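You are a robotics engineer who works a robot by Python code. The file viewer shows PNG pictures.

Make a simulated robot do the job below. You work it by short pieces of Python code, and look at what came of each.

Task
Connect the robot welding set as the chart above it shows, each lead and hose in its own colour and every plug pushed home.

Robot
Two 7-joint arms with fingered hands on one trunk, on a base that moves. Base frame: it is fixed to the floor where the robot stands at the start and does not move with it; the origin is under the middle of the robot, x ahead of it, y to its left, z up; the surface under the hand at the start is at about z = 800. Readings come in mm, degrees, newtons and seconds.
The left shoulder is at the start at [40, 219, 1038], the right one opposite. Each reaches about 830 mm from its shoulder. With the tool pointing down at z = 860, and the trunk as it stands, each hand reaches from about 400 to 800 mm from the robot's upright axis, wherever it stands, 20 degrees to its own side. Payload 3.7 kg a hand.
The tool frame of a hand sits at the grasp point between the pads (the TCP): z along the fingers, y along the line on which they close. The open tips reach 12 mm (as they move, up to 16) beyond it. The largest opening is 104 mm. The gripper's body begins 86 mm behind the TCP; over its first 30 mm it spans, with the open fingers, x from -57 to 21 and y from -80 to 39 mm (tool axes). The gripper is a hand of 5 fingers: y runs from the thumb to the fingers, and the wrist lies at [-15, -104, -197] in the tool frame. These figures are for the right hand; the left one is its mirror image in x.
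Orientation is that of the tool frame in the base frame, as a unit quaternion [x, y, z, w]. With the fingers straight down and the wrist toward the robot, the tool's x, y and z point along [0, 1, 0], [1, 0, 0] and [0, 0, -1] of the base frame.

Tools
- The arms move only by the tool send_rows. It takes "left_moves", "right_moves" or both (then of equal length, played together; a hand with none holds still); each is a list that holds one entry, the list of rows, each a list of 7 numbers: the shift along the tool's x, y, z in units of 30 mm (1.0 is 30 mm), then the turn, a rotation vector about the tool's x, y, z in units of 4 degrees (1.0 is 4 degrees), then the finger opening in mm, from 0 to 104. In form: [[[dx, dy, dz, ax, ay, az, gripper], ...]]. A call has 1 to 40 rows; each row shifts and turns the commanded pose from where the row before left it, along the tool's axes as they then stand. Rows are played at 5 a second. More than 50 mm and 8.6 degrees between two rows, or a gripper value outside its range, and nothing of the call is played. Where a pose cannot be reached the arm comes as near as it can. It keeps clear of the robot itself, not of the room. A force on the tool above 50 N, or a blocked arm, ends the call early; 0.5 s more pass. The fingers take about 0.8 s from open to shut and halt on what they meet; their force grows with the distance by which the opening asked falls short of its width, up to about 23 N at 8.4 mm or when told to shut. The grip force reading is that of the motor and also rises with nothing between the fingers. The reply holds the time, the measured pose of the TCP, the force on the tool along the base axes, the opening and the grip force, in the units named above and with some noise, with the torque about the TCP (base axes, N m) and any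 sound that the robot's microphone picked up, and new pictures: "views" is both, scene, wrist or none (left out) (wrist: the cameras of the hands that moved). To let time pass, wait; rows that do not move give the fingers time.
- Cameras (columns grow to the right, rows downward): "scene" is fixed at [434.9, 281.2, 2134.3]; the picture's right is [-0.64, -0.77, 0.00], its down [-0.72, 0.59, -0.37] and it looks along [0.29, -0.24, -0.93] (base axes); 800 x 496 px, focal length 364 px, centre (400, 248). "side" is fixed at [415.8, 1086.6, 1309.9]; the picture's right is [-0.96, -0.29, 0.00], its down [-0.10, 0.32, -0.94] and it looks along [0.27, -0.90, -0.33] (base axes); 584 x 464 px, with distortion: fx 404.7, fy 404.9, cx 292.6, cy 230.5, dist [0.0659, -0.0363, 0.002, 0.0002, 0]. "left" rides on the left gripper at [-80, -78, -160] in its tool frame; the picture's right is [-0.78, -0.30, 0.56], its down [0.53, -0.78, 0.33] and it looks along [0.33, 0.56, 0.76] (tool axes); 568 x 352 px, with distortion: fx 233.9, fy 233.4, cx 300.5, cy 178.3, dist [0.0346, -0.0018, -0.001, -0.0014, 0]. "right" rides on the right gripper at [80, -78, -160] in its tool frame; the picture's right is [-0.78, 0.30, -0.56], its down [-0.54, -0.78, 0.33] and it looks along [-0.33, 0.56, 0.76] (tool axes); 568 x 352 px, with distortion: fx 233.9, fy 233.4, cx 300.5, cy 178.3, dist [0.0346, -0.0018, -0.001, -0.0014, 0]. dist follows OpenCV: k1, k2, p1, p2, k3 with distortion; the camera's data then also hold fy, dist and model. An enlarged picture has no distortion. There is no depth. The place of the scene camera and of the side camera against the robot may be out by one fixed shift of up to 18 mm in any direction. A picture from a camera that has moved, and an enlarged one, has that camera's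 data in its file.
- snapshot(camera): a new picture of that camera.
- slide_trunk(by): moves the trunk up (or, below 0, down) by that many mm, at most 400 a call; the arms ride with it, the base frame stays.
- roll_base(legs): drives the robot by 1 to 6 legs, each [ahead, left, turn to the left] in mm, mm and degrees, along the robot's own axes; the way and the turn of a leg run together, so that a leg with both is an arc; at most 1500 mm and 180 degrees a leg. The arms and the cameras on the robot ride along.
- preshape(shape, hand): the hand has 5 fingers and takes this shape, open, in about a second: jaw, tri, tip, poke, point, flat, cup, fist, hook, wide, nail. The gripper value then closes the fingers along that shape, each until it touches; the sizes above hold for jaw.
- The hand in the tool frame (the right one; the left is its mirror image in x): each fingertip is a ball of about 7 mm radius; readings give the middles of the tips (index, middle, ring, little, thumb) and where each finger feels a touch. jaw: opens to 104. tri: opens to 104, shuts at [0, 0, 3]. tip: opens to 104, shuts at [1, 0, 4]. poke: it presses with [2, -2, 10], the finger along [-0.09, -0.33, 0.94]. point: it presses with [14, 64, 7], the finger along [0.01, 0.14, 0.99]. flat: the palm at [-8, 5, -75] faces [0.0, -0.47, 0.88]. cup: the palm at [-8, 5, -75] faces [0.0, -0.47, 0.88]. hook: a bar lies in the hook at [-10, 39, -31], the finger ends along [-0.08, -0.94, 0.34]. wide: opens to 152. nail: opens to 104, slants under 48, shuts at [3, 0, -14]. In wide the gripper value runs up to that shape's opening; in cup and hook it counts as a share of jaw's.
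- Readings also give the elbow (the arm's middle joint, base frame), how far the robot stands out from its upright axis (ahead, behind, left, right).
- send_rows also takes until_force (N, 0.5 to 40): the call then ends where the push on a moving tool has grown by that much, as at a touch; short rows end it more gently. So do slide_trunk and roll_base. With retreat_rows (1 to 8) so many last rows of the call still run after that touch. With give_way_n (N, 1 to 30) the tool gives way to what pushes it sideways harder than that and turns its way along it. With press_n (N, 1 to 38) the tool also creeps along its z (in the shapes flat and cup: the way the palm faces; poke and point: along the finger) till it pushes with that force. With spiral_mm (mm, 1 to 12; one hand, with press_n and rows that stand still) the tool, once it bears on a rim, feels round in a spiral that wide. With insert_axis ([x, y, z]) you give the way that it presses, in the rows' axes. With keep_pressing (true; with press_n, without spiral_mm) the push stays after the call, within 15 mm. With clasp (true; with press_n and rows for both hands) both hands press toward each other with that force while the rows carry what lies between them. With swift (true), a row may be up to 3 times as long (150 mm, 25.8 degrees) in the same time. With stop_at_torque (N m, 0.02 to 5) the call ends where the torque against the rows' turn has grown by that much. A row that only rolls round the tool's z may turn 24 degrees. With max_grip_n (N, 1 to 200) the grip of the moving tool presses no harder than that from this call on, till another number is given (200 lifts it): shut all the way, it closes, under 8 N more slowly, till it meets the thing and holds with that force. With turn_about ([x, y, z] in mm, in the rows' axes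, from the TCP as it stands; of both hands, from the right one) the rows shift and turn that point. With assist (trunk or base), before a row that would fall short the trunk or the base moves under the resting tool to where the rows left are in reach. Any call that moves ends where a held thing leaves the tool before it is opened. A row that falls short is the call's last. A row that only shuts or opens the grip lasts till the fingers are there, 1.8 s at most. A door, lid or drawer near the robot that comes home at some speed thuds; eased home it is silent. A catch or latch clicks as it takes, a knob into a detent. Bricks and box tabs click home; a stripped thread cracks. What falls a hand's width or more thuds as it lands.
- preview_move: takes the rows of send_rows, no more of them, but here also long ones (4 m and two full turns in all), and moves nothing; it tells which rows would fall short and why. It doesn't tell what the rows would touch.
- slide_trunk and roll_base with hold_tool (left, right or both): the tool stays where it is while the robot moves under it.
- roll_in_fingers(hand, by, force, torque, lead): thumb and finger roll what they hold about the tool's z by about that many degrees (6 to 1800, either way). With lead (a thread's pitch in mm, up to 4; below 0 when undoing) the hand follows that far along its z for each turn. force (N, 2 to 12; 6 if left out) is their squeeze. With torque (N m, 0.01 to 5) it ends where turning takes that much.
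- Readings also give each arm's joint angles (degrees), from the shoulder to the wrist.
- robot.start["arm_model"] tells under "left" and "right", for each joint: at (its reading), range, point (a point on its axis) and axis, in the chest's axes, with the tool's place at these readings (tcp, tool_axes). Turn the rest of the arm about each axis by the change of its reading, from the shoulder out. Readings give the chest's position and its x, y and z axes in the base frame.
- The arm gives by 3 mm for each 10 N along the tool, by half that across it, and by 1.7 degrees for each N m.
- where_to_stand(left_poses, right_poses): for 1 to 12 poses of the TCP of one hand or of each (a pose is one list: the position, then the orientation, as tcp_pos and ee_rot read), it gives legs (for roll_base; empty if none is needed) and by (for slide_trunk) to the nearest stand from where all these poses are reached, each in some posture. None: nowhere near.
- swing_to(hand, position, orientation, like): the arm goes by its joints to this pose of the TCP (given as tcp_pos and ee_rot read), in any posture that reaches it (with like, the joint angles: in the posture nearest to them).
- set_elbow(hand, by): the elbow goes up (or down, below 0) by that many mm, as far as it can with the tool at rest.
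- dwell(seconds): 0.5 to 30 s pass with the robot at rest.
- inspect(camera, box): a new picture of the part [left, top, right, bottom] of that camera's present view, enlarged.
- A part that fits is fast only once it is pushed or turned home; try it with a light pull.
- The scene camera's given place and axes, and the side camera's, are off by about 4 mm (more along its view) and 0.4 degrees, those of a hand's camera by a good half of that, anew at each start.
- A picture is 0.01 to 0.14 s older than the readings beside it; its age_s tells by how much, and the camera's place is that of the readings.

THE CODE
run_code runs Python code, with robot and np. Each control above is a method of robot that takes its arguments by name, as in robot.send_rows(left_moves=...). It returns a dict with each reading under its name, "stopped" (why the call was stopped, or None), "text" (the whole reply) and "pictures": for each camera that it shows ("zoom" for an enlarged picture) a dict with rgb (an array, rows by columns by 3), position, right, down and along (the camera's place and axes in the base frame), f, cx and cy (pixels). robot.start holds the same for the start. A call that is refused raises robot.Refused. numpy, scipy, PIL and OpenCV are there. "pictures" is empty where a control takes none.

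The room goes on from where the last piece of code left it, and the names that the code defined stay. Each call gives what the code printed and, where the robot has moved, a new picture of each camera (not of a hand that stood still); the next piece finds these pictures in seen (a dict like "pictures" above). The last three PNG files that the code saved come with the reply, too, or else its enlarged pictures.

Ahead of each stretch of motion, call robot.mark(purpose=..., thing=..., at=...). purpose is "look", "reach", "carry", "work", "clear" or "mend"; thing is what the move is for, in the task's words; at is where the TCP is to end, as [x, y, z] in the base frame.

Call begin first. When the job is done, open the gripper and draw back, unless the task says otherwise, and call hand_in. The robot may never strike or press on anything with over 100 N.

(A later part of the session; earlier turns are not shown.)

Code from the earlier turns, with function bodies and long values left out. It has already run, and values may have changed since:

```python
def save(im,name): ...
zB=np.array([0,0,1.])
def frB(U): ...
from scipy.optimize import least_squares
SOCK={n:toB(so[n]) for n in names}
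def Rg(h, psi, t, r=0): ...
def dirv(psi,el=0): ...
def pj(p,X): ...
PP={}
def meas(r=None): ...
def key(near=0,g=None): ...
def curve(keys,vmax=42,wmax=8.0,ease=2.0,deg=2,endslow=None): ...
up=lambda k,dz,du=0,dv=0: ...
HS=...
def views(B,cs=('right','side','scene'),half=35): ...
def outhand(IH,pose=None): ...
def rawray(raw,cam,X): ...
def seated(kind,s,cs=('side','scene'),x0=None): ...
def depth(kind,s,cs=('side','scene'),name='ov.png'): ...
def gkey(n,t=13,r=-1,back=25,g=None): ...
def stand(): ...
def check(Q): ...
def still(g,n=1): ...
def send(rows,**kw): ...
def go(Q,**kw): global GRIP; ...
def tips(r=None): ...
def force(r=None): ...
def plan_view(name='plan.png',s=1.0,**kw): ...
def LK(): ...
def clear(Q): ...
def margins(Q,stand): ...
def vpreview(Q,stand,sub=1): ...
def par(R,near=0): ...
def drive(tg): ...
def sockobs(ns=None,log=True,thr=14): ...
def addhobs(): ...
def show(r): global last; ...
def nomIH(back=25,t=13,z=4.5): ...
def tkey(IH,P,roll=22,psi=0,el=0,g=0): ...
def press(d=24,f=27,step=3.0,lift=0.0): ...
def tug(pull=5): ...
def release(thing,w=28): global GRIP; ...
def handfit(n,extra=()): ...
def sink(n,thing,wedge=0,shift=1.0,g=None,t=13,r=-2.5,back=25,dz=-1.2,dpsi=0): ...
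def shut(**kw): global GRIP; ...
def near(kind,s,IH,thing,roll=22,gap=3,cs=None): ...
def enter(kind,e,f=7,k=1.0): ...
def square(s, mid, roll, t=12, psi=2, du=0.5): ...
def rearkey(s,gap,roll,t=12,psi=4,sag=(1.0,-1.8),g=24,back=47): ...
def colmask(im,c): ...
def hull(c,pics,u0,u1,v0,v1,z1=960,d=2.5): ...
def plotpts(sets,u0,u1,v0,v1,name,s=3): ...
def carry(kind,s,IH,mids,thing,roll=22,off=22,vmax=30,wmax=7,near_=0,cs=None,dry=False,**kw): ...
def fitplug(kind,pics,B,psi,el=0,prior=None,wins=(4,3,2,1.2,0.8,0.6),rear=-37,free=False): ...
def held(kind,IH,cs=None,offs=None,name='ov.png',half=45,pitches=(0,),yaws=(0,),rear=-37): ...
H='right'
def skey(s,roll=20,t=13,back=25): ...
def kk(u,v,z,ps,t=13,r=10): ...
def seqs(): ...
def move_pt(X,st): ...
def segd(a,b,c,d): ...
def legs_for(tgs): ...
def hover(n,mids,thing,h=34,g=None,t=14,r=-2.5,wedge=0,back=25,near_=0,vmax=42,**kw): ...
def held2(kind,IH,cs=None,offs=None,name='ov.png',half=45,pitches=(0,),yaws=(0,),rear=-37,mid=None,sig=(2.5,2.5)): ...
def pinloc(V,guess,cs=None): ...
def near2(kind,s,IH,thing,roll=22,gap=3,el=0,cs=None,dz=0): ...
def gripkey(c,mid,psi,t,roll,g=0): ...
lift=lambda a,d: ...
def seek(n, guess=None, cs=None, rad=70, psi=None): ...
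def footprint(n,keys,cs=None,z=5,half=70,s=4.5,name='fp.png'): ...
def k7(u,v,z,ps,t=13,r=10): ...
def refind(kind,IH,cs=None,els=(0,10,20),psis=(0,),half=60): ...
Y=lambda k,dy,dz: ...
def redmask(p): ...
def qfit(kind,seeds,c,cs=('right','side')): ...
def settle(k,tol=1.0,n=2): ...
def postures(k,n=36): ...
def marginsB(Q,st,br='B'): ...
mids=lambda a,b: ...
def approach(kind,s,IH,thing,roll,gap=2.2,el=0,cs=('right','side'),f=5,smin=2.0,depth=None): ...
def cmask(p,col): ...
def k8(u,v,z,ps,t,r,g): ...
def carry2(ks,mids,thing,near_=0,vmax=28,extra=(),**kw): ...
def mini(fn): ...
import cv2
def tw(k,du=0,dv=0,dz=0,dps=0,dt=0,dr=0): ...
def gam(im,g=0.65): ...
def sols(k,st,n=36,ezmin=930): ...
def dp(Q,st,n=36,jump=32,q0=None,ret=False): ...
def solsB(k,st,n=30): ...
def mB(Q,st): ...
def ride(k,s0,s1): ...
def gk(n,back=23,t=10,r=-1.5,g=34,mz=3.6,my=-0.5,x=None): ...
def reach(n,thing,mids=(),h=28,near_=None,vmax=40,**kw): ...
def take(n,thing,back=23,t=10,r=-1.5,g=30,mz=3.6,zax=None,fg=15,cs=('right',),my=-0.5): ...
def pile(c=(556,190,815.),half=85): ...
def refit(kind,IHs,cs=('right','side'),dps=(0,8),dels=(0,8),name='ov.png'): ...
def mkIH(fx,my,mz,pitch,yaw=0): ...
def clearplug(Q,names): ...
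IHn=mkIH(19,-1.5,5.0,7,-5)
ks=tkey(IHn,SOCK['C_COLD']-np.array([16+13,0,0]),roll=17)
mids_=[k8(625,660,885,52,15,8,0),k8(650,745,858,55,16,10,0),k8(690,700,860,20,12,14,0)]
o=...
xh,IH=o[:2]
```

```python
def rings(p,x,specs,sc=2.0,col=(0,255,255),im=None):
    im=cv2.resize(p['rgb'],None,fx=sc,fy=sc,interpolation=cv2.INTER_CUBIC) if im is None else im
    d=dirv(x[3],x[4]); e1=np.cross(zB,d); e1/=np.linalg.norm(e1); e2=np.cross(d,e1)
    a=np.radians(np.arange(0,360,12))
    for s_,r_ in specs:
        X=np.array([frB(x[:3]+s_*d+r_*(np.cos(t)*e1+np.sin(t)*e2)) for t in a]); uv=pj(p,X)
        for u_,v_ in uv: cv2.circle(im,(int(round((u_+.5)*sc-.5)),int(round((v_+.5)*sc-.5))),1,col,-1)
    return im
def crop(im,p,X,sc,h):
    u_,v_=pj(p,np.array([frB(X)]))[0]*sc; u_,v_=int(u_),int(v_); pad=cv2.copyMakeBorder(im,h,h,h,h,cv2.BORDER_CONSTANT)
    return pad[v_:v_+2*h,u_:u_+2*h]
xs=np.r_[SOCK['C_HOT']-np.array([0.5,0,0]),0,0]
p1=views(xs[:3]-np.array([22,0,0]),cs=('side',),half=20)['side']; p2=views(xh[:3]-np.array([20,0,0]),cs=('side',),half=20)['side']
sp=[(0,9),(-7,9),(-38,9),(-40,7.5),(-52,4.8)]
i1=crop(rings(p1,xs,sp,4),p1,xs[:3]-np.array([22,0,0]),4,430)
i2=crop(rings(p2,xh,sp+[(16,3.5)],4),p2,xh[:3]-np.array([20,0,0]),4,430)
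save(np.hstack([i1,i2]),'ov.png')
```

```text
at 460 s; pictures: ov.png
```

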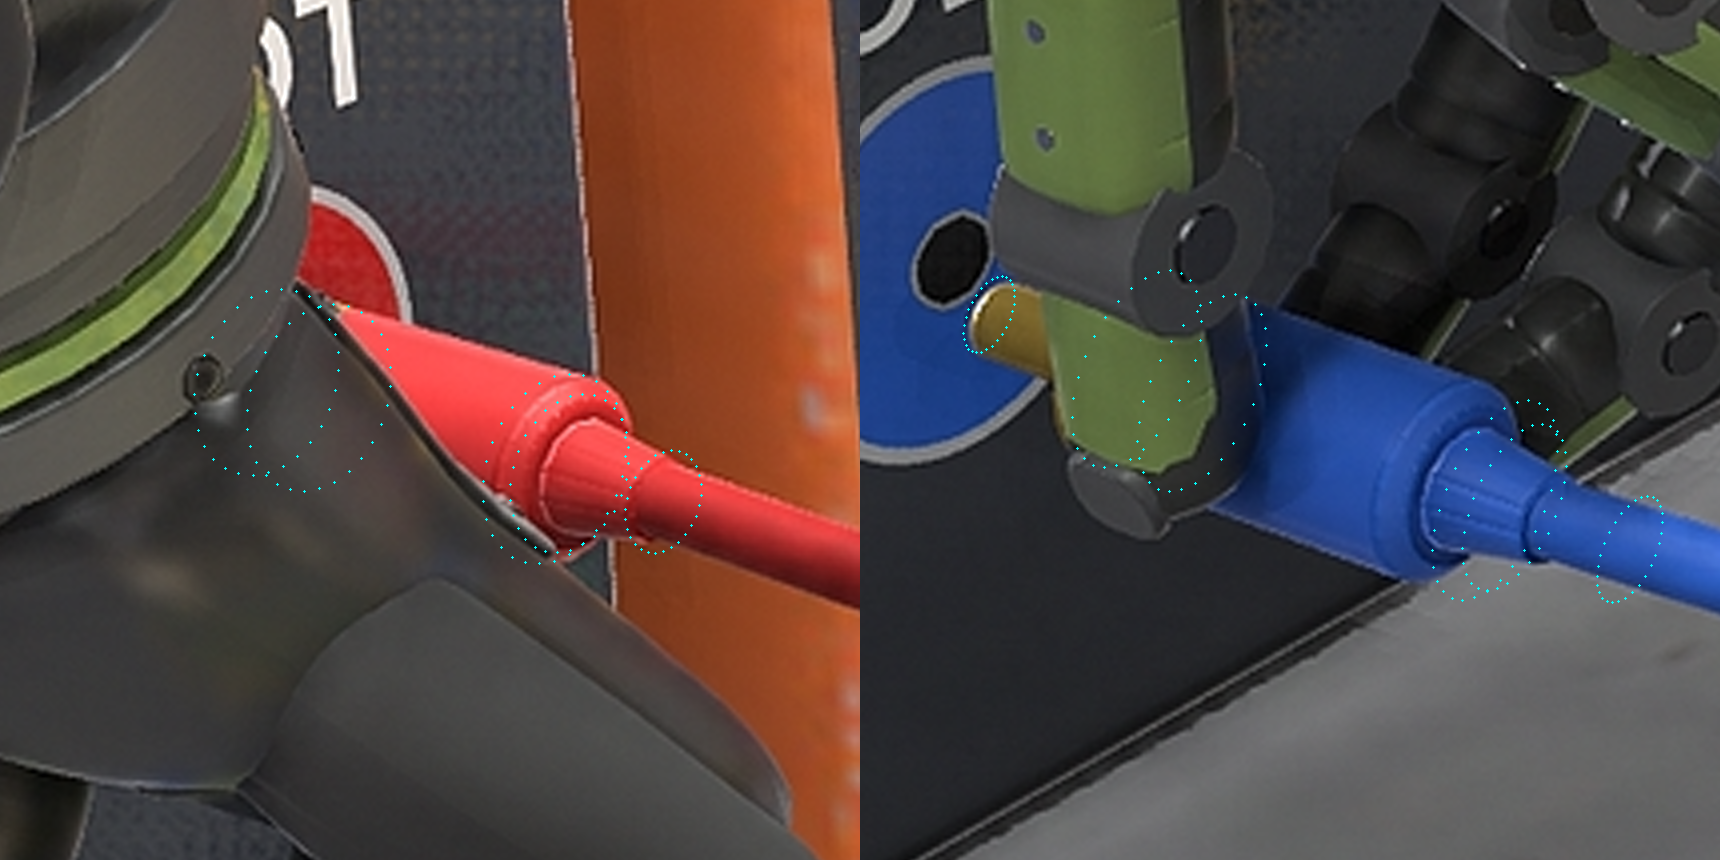

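```python
def ptfit(p,X0,sc,h,pts,IH0,sig=(3,0.8,1.5,8,3)):
    # pts: [(s along axis, (px,py) in the crop)]
    u0,v0=pj(p,np.array([frB(X0)]))[0]*sc; u0,v0=int(u0)-h,int(v0)-h
    pose=meas(); sc_=p['f']/np.linalg.norm(frB(X0)-p['position'])
    def f(a):
        x=outhand(mkIH(*a),pose); d=dirv(x[3],x[4]); r=[]
        for s_,(px,py) in pts:
            uv=pj(p,np.array([frB(x[:3]+s_*d)]))[0]
            r+=list((uv-np.array([(px+u0+.5)/sc-.5,(py+v0+.5)/sc-.5]))/sc_/0.3)
        return np.r_[r,(a-np.array(IH0))/np.array(sig)]
    s=least_squares(f,np.array(IH0,float)); print('in hand',s.x,'res',s.fun)
    return outhand(mkIH(*s.x),pose),mkIH(*s.x)
xh,IH=ptfit(p2,xh[:3]-np.array([20,0,0]),4,430,[(15.5,(995-860,316)),(-38,(1445-860,480)),(-52,(1560-860,527))],(18,-1.9,5.2,4,-9))
print(xh, xh[:3]+16*dirv(xh[3],xh[4])-SOCK['C_COLD'])
i2=rings(p2,xh,sp+[(16,3.5)],4); i2=rings(p2,np.r_[SOCK['C_COLD'],0,0],[(0,4.5),(0,18.3)],4,(255,0,255),i2)
save(crop(i2,p2,xh[:3]-np.array([10,0,0]),4,480),'ov.png')
```

```text
in hand [20.2 -2.2  6.6  6.7 -9.1] res [ 0.3 -0.2 -1.   0.3  0.9 -0.3  0.7 -0.4  1.   0.3 -0. ]
[738.5 661.  859.2   4.    1.7] [-11.2   4.9   0.1]
at 460 s; pictures: ov.png
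```

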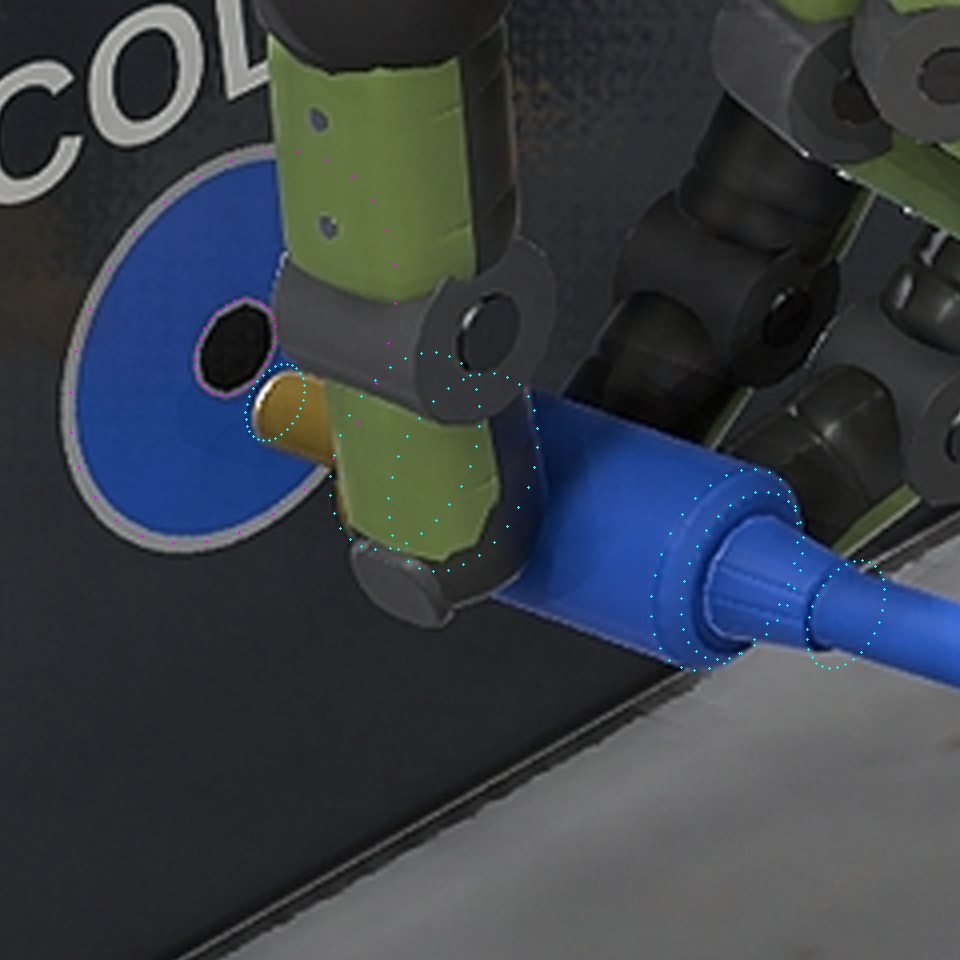

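```python
S=SOCK['C_COLD']
ks=tkey(IH,S-np.array([2.2,0,0])-16*dirv(0,1.5),roll=17,el=1.5); print(ks,clear([up(ks,0,10)]),clear([tw(ks,18,0,0,0,4)]))
robot.mark(purpose='work',thing='blue hose plug into COLD',at=frB(up(ks,0,18)[:3]).tolist())
k0=key(0,g=0); mid=ks.copy(); mid[0]=(k0[0]+ks[0])/2
go(curve([k0,mid,ks],vmax=10,wmax=4,ease=1)); tips()
xp=outhand(IH); print('pred tip',xp[:3]+16*dirv(xp[3],xp[4])-S)
X0=xp[:3]-np.array([10,0,0]); p2=views(X0,cs=('side',),half=20)['side']
i2=rings(p2,xp,sp+[(15.5,3.5)],4); i2=rings(p2,np.r_[S,0,0],[(0,4.5),(0,18.3)],4,(255,0,255),i2)
save(crop(i2,p2,X0,4,480),'ov.png')
```

```text
[725.6 653.3 864.2  -9.1   5.5  17.    0. ] (9.4, 0, 1) (9.8, 0, 9)
t 460.6 stopped: None | tcp [725.1 654.1 863.3] [-9.4  5.4 16.9] | F [-1.  -1.1 -0.1] | w 11.5 g 14.6 | q [-42. 126.  13.  82. -66.  82. -13.]
   > right_touch: [[8.0, 4.5, 3.8], [-9.0, 8.8, 3.0], -, -, [0.2, -9.6, 3.2]]
tips z [857.7 856.1 864.6] tool [[9.5, 9.5, 3.9], [-9.3, 12.9, 2.7], [-1.8, -15.1, 3.1]]
pred tip [-2.7  0.6 -1. ]
at 461 s; pictures: scene, right, side, ov.png
```

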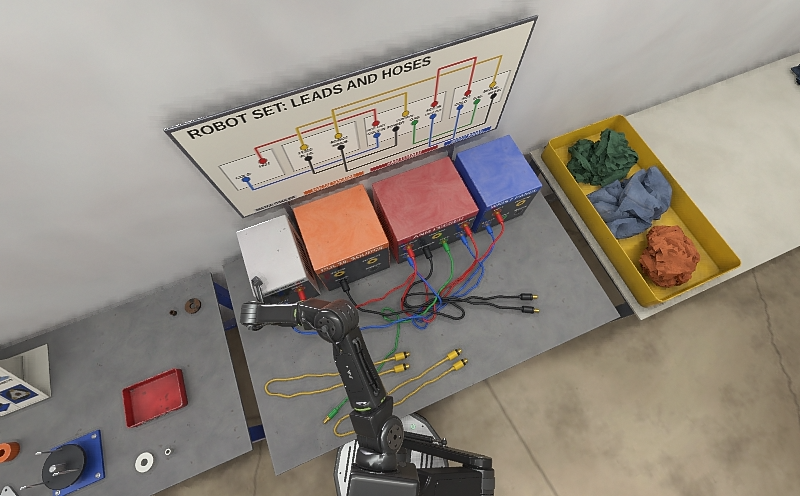

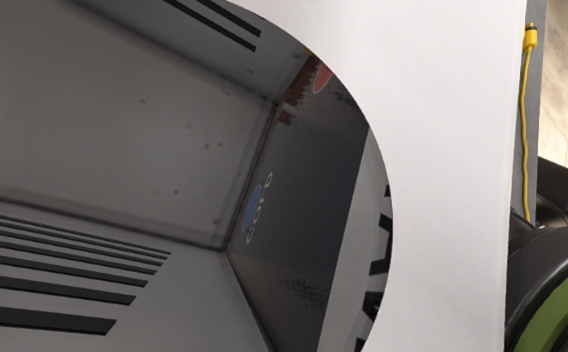

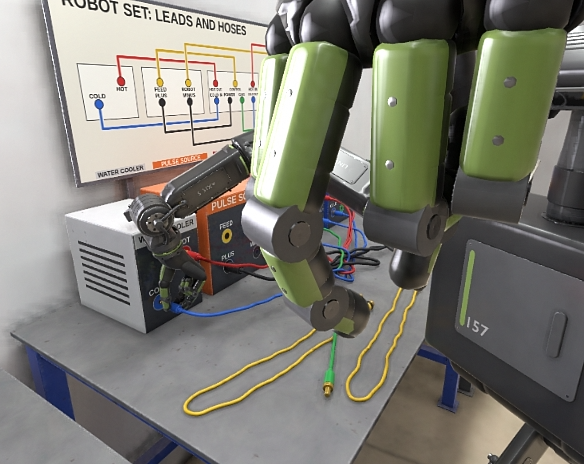

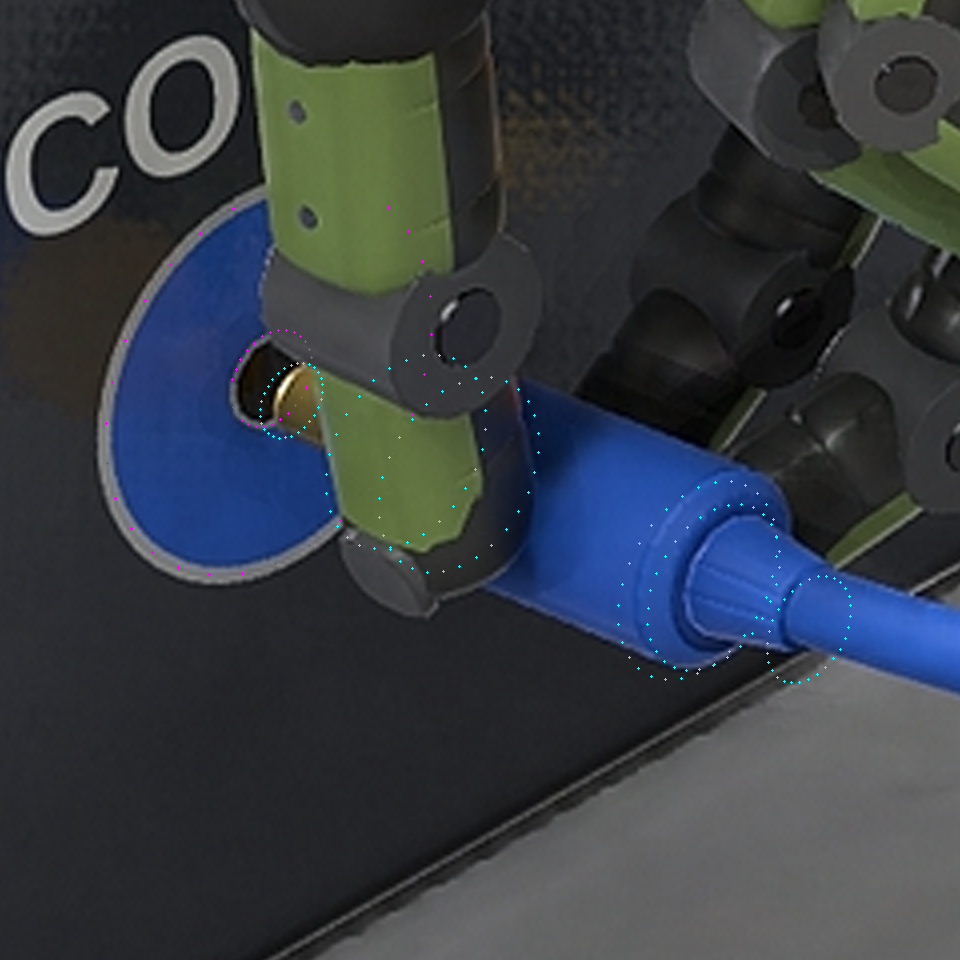

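```python
k0=key(0,g=0)
go([tw(k0,d_,0,0.5) for d_ in np.arange(2,14,2.)],until_force=5); tips()
xp=outhand(IH); print('pred tip',xp[:3]+16*dirv(xp[3],xp[4])-S)
X0=xp[:3]-np.array([10,0,0]); p2=views(X0,cs=('side',),half=20)['side']
i2=rings(p2,xp,sp+[(15.5,3.5)],4); i2=rings(p2,np.r_[S,0,0],[(0,4.5),(0,18.3)],4,(255,0,255),i2)
save(crop(i2,p2,X0,4,480),'ov.png')
```

```text
t 463.1 stopped: stopped in row 6 (right hand): the force on the tool changed by as much as was asked; the commanded pose now lies on the row's line, as far along as the tool got | tcp [734.2 653.1 864.6] [-9.4  5.3 16.9] | F [-2.  -1.7 -0.6] | w 11.4 g 15.1 | q [-43. 126.  13.  80. -66.  82. -15.]
   > right_touch: [[7.9, 6.3, 3.8], [-10.4, 9.3, 2.7], -, -, [-1.2, -10.2, 2.6]]
tips z [859.  857.5 865.9] tool [[9.5, 9.5, 3.9], [-9.3, 12.9, 2.7], [-1.8, -15.1, 3.1]]
pred tip [ 6.4 -0.4  0.2]
at 463 s; pictures: scene, right, side, ov.png
```

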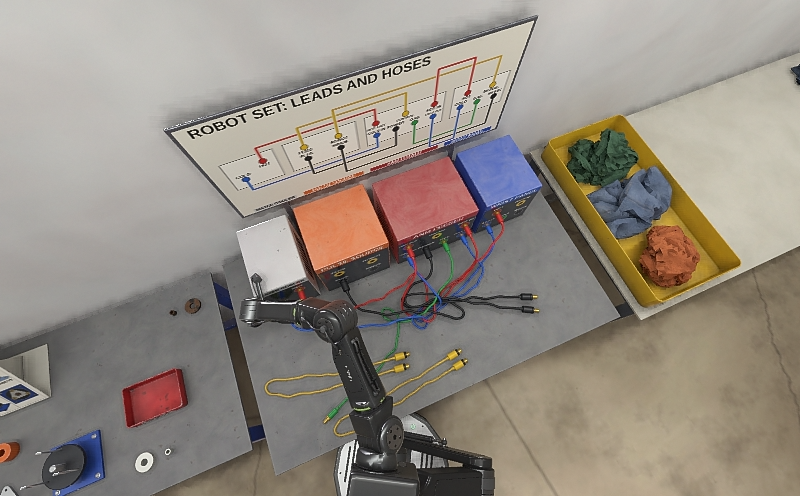

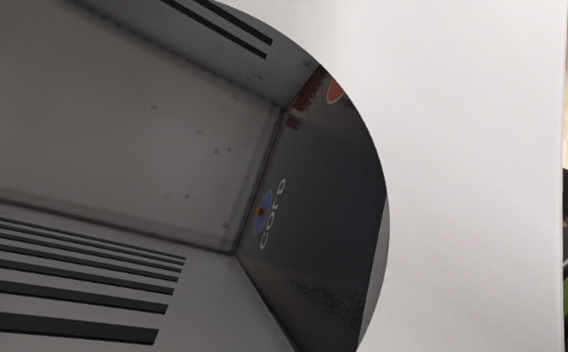

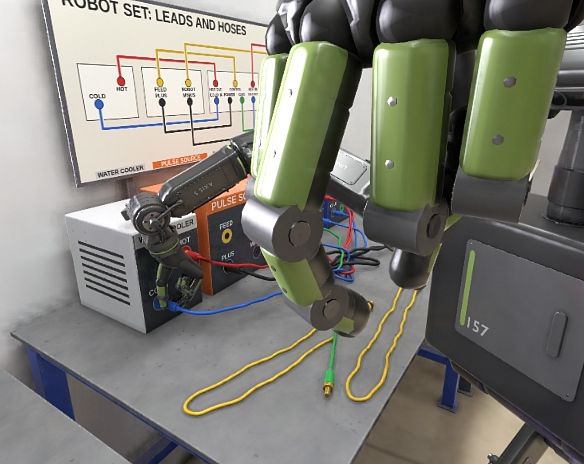

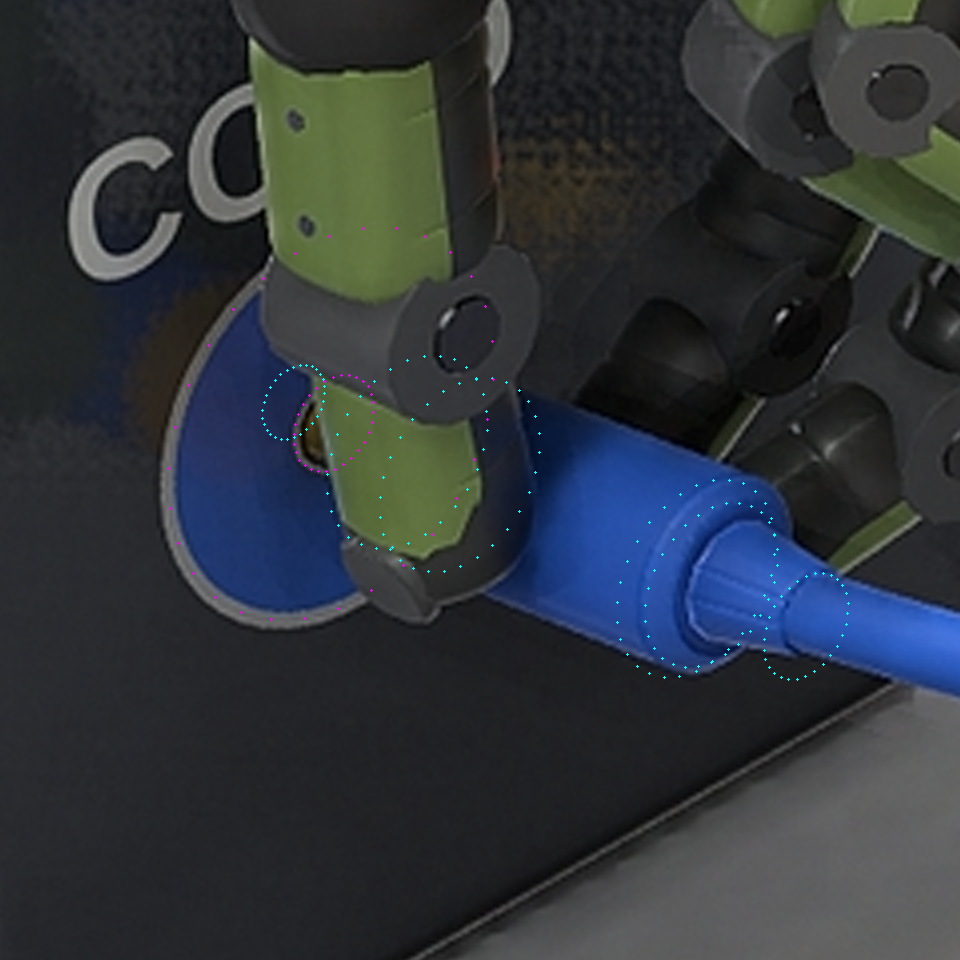

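```python
k0=key(0,g=0)
go([tw(k0,1,0,0,0,1),tw(k0,2,0,0,0,2)],max_grip_n=200)
k0=key(0,g=0)
Q=[tw(k0,d_,0.3,0.3,0,min(2.5,d_/3)) for d_ in np.arange(3,22,3.)]
print([clear([q])[0] for q in Q])
go(Q,until_force=27); tips()
X0=S-np.array([20,0,0]); p2=views(X0,cs=('side',),half=20)['side']
i2=rings(p2,np.r_[S-np.array([0.5,0,0]),0,0],sp,4)
save(crop(i2,p2,X0,4,480),'ov.png')
```

```text
t 463.8 stopped: None | tcp [735.5 653.7 863.9] [-9.3  7.  16.7] | F [-3.9 -1.7 -0.6] | w 10.9 g 23.1 | q [-43. 127.  13.  81. -67.  81. -13.]
   > right_touch: [[7.2, 6.1, 4.2], [-11.4, 8.0, 2.7], -, -, [-0.4, -10.1, 3.6]]
[10.6, 10.8, 8.7, 5.7, 2.7, -0.3, -3.3]
t 465.7 stopped: None | tcp [750.7 653.8 864.6] [-9.6  8.9 16.4] | F [-14.9  -2.2  -0.8] | w 10.3 g 23.0 | q [-45. 128.  13.  77. -67.  80. -14.]
   > right_touch: [[5.5, 4.8, 3.8], [-10.4, 10.8, 2.8], -, -, [-7.3, -8.1, 2.0]]
   > heard: snap
tips z [858.7 856.1 865.3] tool [[7.2, 10.4, 4.3], [-9.4, 14.6, 3.2], [-7.5, -11.9, 1.6]]
at 466 s; pictures: scene, right, side, ov.png
```

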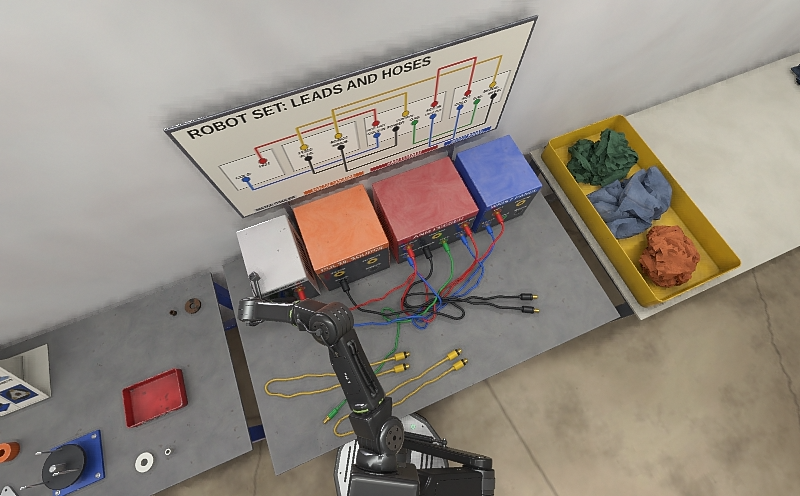

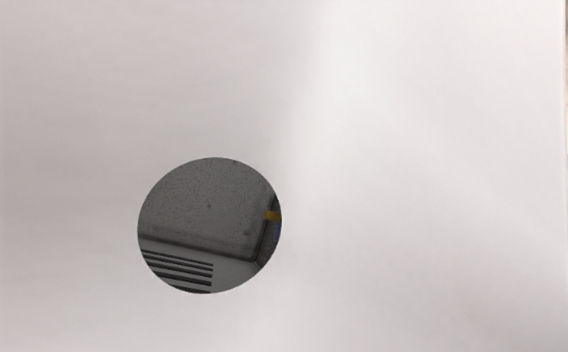

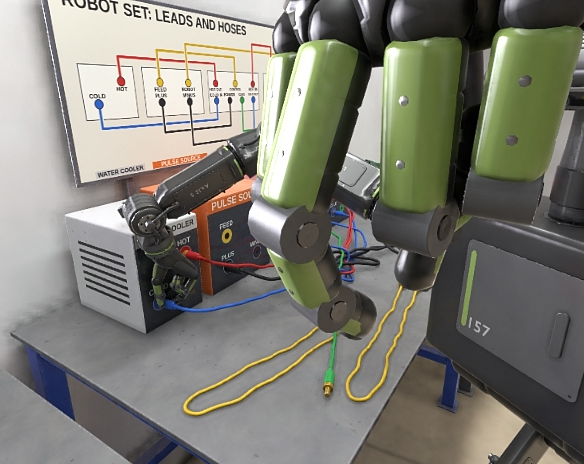

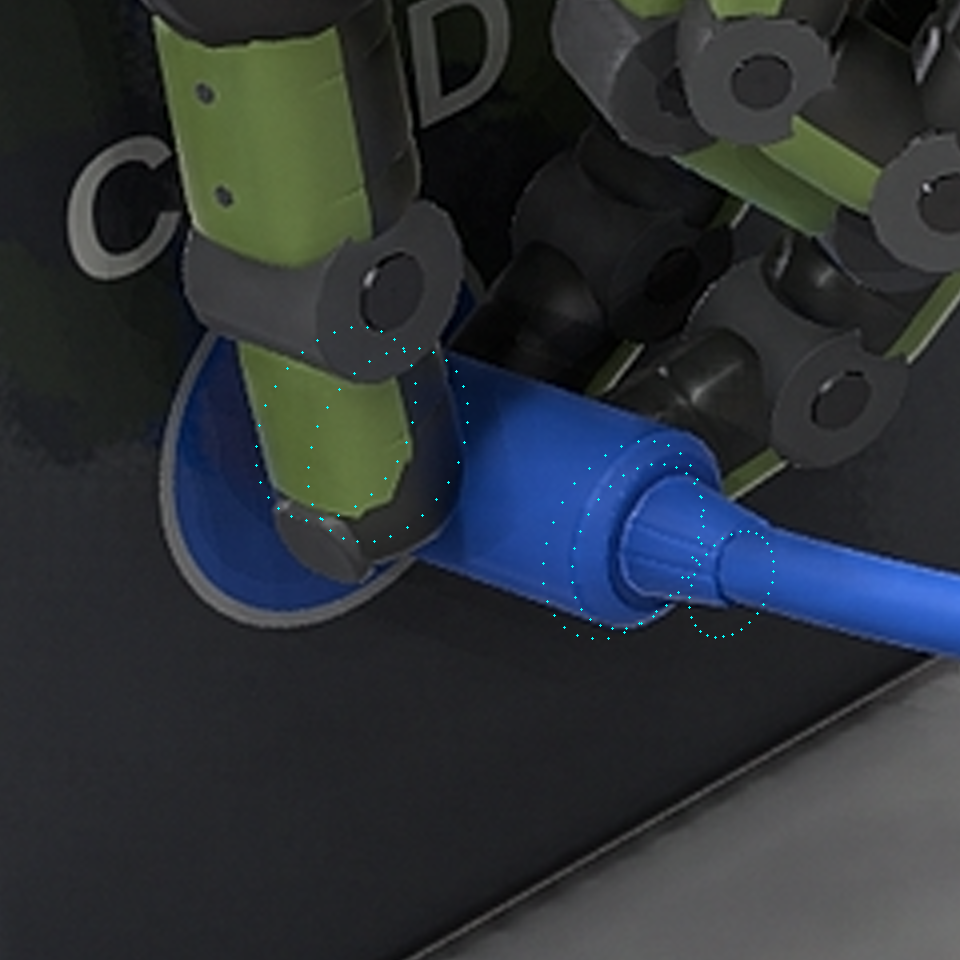

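```python
k0=key(0,g=0)
robot.mark(purpose='work',thing='blue hose plug in COLD, light pull',at=frB(tw(k0,-6)[:3]).tolist())
tug(5); tips()
X0=S-np.array([20,0,0]); p2=views(X0,cs=('side',),half=20)['side']
i2=rings(p2,np.r_[S-np.array([0.5,0,0]),0,0],sp,4)
save(crop(i2,p2,X0,4,400),'ov.png')
st=stand(); print(st)
pY=[k8(448,345,850,-95,11,-2,36),k8(448,345,815,-95,11,-2,36),k8(520,370,900,-60,11,3,0),k8(620,420,950,-15,11,10,0),k8(715,437,948,0,11,18,0),k8(743,437,948,0,11,18,0)]
print(mB(pY,st)); 
for s_ in ((50,500,45,1072),(60,450,40,1072),(70,400,35,1072),(85,330,35,1100),(85,250,30,1150),(85,250,30,1072)): print(s_,mB(pY,s_))
```

```text
t 466.7 stopped: None | tcp [749.8 653.5 864.6] [-9.2 10.1 16.9] | F [ 6.  -2.1  0.8] | w 10.5 g 23.2 | q [-43. 128.  12.  80. -68.  80. -12.]
   > right_touch: [[7.3, 6.4, 3.8], [-10.1, 10.2, 2.7], -, -, [-3.8, -7.6, 1.9]]
tips z [858.7 855.8 865.2] tool [[8.2, 10.9, 4.3], [-9.4, 14.6, 3.2], [-5.4, -13.0, 2.4]]
(np.float64(60.12525411124972), np.float64(552.0668200662467), np.float64(60.027330971294134), np.float64(1070.7))
[10, 16, 14, 16, 23, 25]
(50, 500, 45, 1072) [22, 23, 22, 18, 25, 23]
(60, 450, 40, 1072) [24, 26, 18, 13, 17, 14]
(70, 400, 35, 1072) [15, 12, 9, 6, 5, 2]
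(85, 330, 35, 1100) [3, 1, -1, -1, -1, -1]
(85, 250, 30, 1150) [-1, -1, -1, -1, -1, -1]
(85, 250, 30, 1072) [-1, -1, -1, -1, -1, -1]
at 467 s; pictures: scene, left, side, ov.png
```

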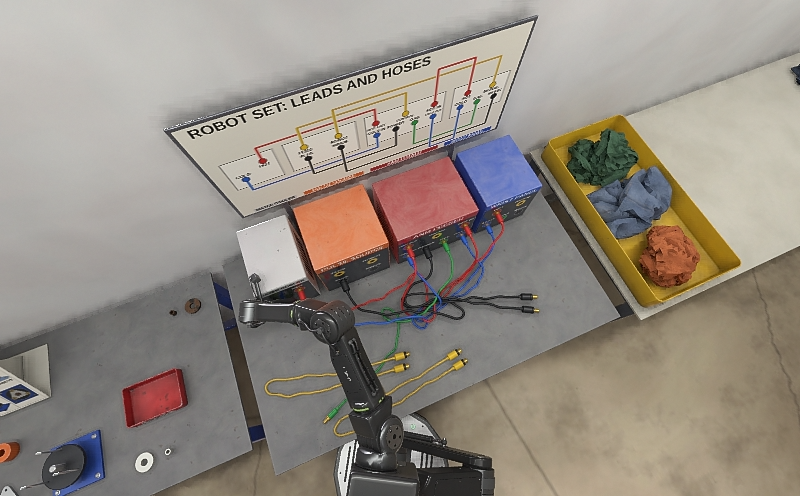

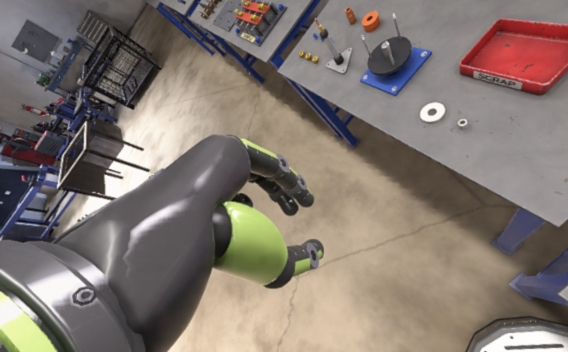

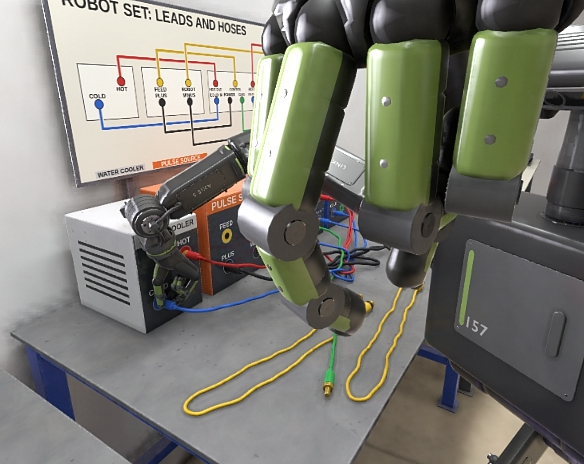

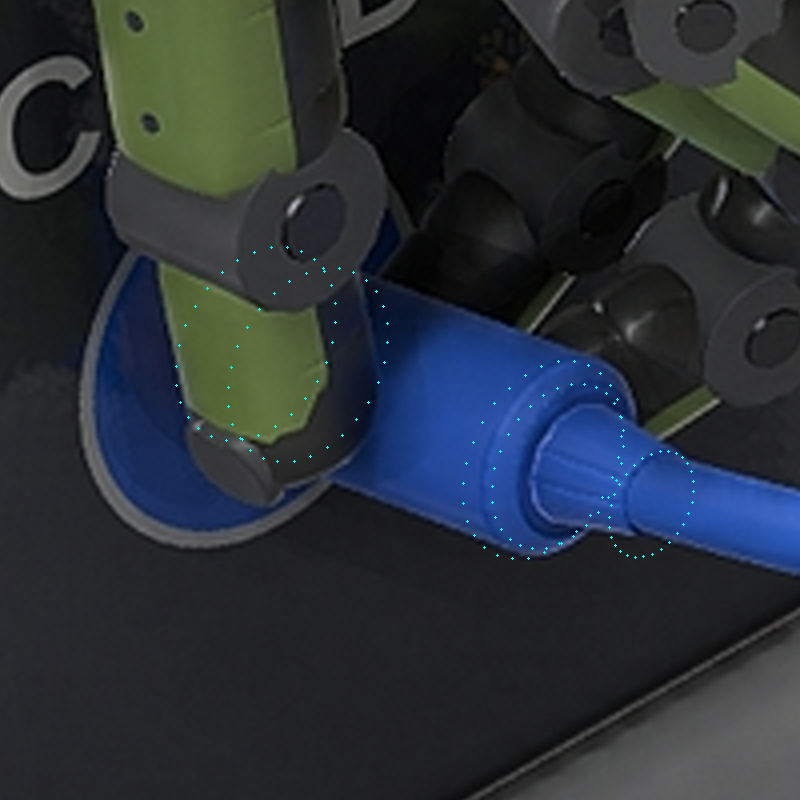

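```python
release('blue hose plug in COLD',34)
k0=key(0,g=34)
ke=k8(545,630,945,-45,13,4,38)
Q=curve([k0,lift(k0,22)+np.r_[-14,0,0,0,3,0,0],k8(660,660,915,-15,14,12,38),ke],vmax=34)
S3=(58,465,41)
print(clearplug(Q,['C_HOT']),ride(ke,stand(),S3))
if check(Q):
    robot.mark(purpose='clear',thing='blue hose plug in COLD',at=frB(ke[:3]).tolist())
    go(Q)
    kn=ride(key(0),stand(),S3)
    robot.mark(purpose='reach',thing='yellow lead plug',at=frB(kn[:3]).tolist())
    drive(S3); print(key(0))
    PP['YA1']=np.array([444,322,811,-96,0.]); PP['YA2']=np.array([409,343,811,-97,0.])
    seek('YA1',cs=('right','side'),rad=40)
    plan_view('plan.png',1.3,u0=230,v0=-430,v1=830)
```

```text
t 469.6 stopped: None | tcp [750.3 653.2 865.1] [-9.2  9.9 16.9] | F [ 0.5 -0.5  0.3] | w 35.1 g 0.0 | q [-43. 128.  12.  79. -68.  80. -12.]
   > right_mean force: [0.0, -0.08, -0.49]
{'C_HOT': 6.9} [544.1 380.4 945.  -64.   13.    4.   38. ]
10 rows; clear (9.7, 0, 9) margin 14 [21, 22, 17, 15, 14] | every row is in reach
t 472.1 stopped: None | tcp [539.7 632.2 944.1] [-45.3  13.    4. ] | F [-0.3 -0.5 -0.6] | w 36.1 g 0.0 | q [-28. 136.  14. 106. -42.  95.  41.]
t 473.9 stopped: None | tcp [543.7 384.5 944. ] [-63.8  12.9   4. ] | F [-0.8 -0.3 -0.1] | w 36.1 g 0.0 | q [-28. 136.  14. 106. -42.  95.  41.]
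stand [  62.   462.8   41.6 1074.9]
[543.7 384.5 944.  -63.8  12.9   4.   38. ]
YA1 (array([444.7, 325.3, 810.9, -98. ,  -2.2]), (132, 134), 2.64)
at 474 s; pictures: scene, right, left, side, ov.png, plan.png
```

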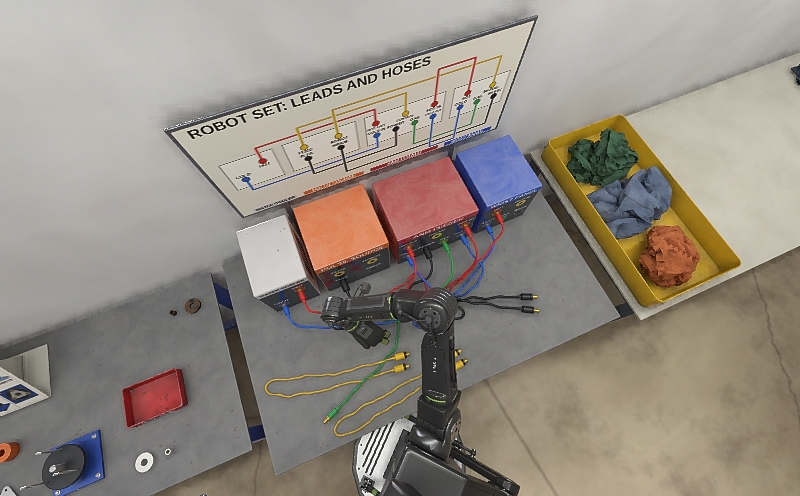

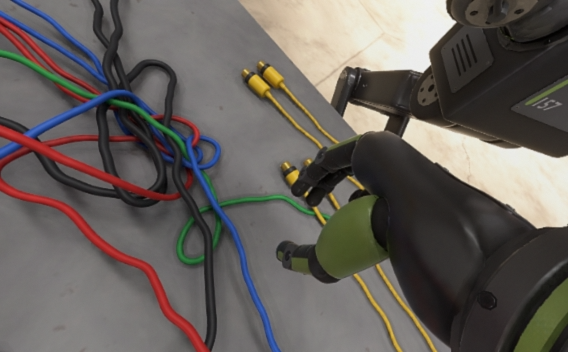

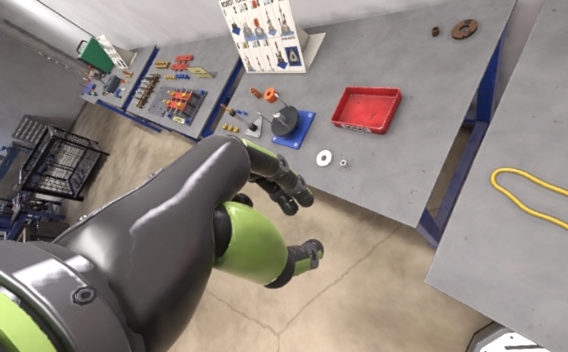

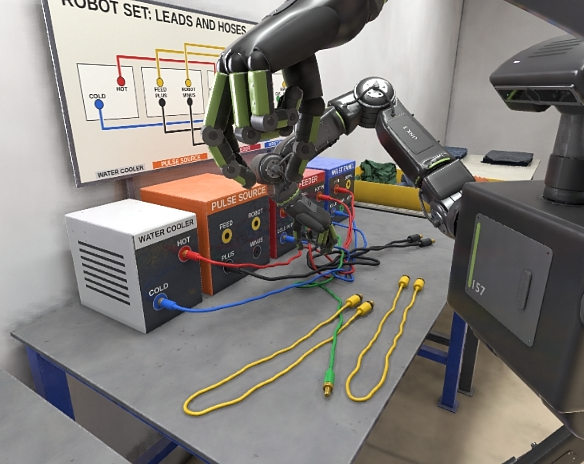

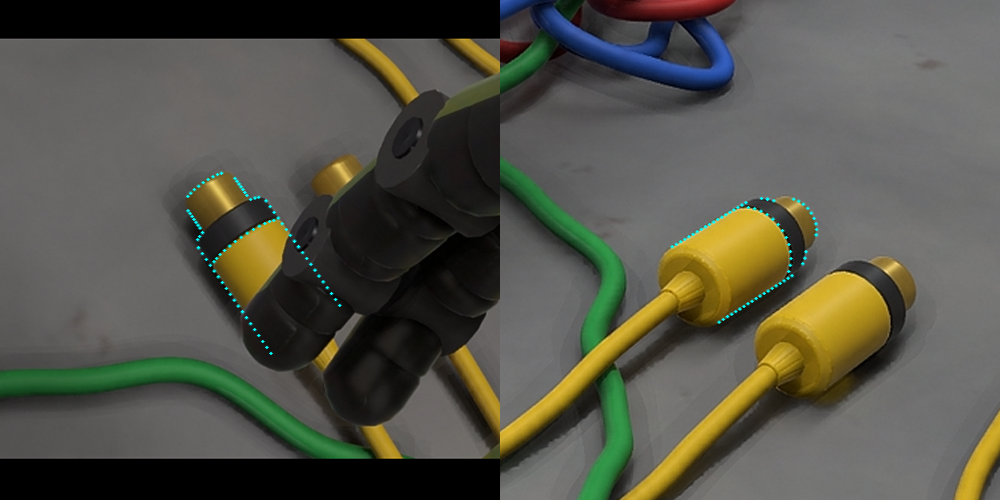

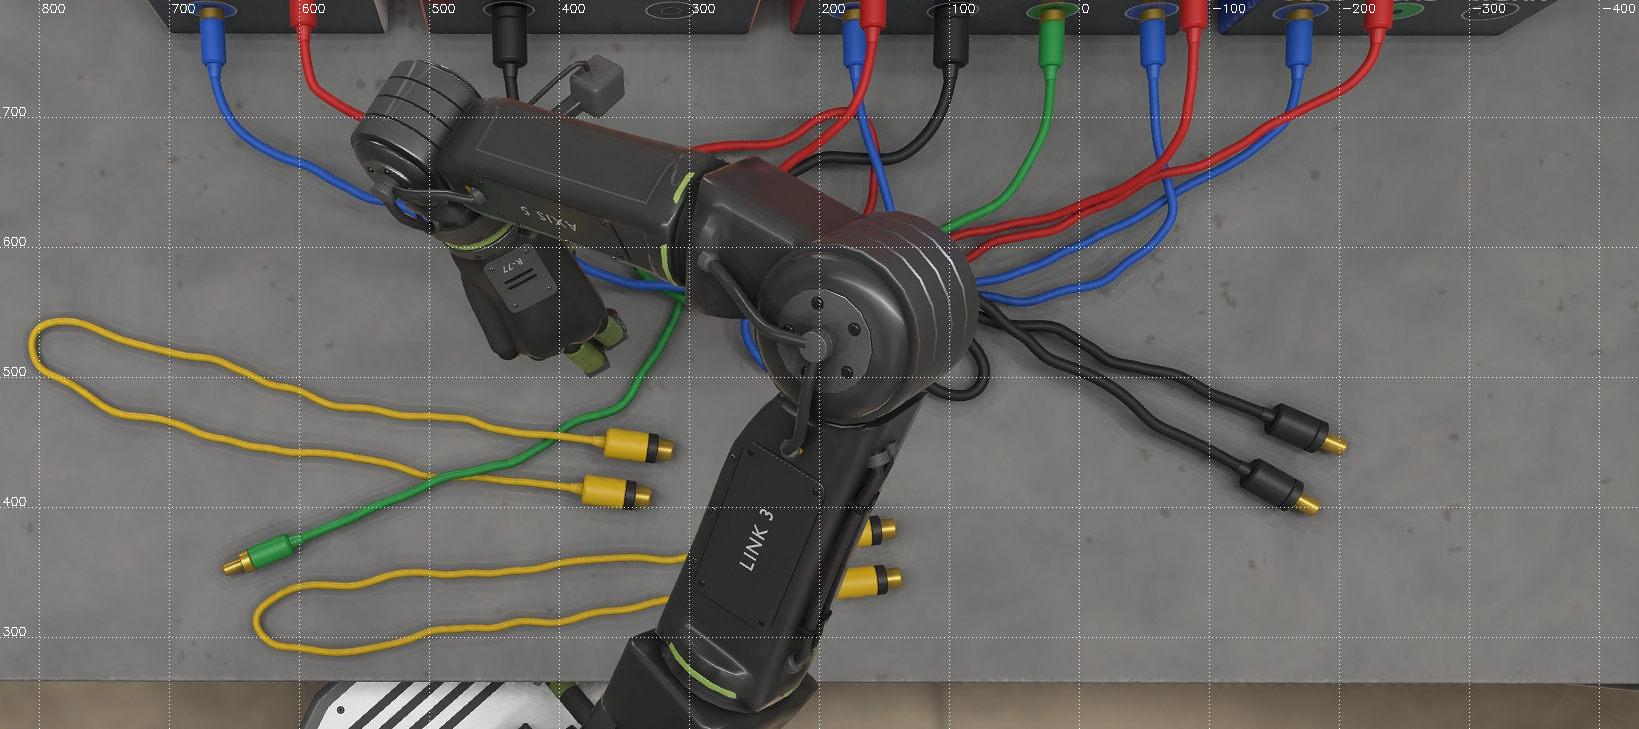

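```python
mini(footprint)
k=reach('YA1','yellow lead plug',near_=-64,back=25,t=14,g=29,my=2.0); print(k)
k=gk('YA1',back=25,t=14,g=29,my=2.0)
footprint('YA1',[k],cs=('right','side'))
```

```text
## footprint 
 PP n [] ->x views x None 3 binary_sli 20 dirv x 3 [] call1 * - cs copy to_bool jif_true pop_top H 'scene' btuple2 half 25 + ('cs', 'half') call3 ->V blist0 ->ims, x None 3 binary_sli 20 dirv x 3 [] call1 * - ->c dirv x 3 [] call1 ->d dirv x 3 [] 90 + call1 ->l np .arange|self half unary_nega half 1 s / call3 ->a 
 V .items|self call0 get_iter for_iter unpack_seq ->cn, p 
 c (None, None) [] a unary_nega None None bslice2 None None btuple3 [] d * + a unary_nega None None None bslice2 None btuple3 [] l * + ->X ZT z + X (Ellipsis, 2) store_subs pj p frB X .reshape|self -1 3 call2 call1 call2 .reshape|self len a call1 len a call1 2 call3 .astype|self np .float32 call1 ->uv 
 cv2 .remap|self p 'rgb' [] uv (Ellipsis, 0) [] uv (Ellipsis, 1) [] cv2 .INTER_LINEAR call4 ->im np .clip|self im 1.4 * 0 255 call3 .astype|self np .uint8 call1 ->im 
 zip keys blist0 ((0, 255, 255), (255, 0, 255), list_exten call2 get_iter for_iter unpack_seq ->k ->col 
 Rg H blist1 k 3 6 binary_sli list_exten call6 call0 ->R k 6 [] 2 / 7 + ->w 
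 8 w 4 blist3 -9 w 4 blist3 0 w unary_nega 2.5 blist3 btuple3 get_iter for_iter ->t 
 k None 3 binary_sli R np .array|self t call1 H 'right' compare_opbool(==) jif_false 1 jump_forwa -1 1 1 blist3 * @ + c - ->q cv2 .circle|self im int half q l @ - s * call1 int half q d @ - s * call1 btuple2 int 7 s * call1 col 1 call5 pop_top jump_backw 
 end_for pop_top jump_backw 
 end_for pop_top 
 ims .append|self im call1 pop_top jump_backw 
 end_for pop_top 
 save np .hstack|self ims call1 name call2 pop_top return_con
8 rows; clear (118.9, 2, 2) margin 16 [16, 20, 26, 24] | every row is in reach
t 475.7 stopped: None | tcp [449.7 350.7 843.6] [-98.1  14.   -1.2] | F [0.4 0.7 0.7] | w 27.8 g 0.1 | q [-26. 124.  -4. 120. -38.  73.  66.]
YA1 was [444.7 325.3 810.9 -98.   -2.2] now [444.2 325.8 810.7 -97.   -1.1] (75, 78) 2.57
[450.3 350.6 815.3 -98.   14.   -1.5  29. ]
at 476 s; pictures: scene, right, side, ov.png, fp.png
```

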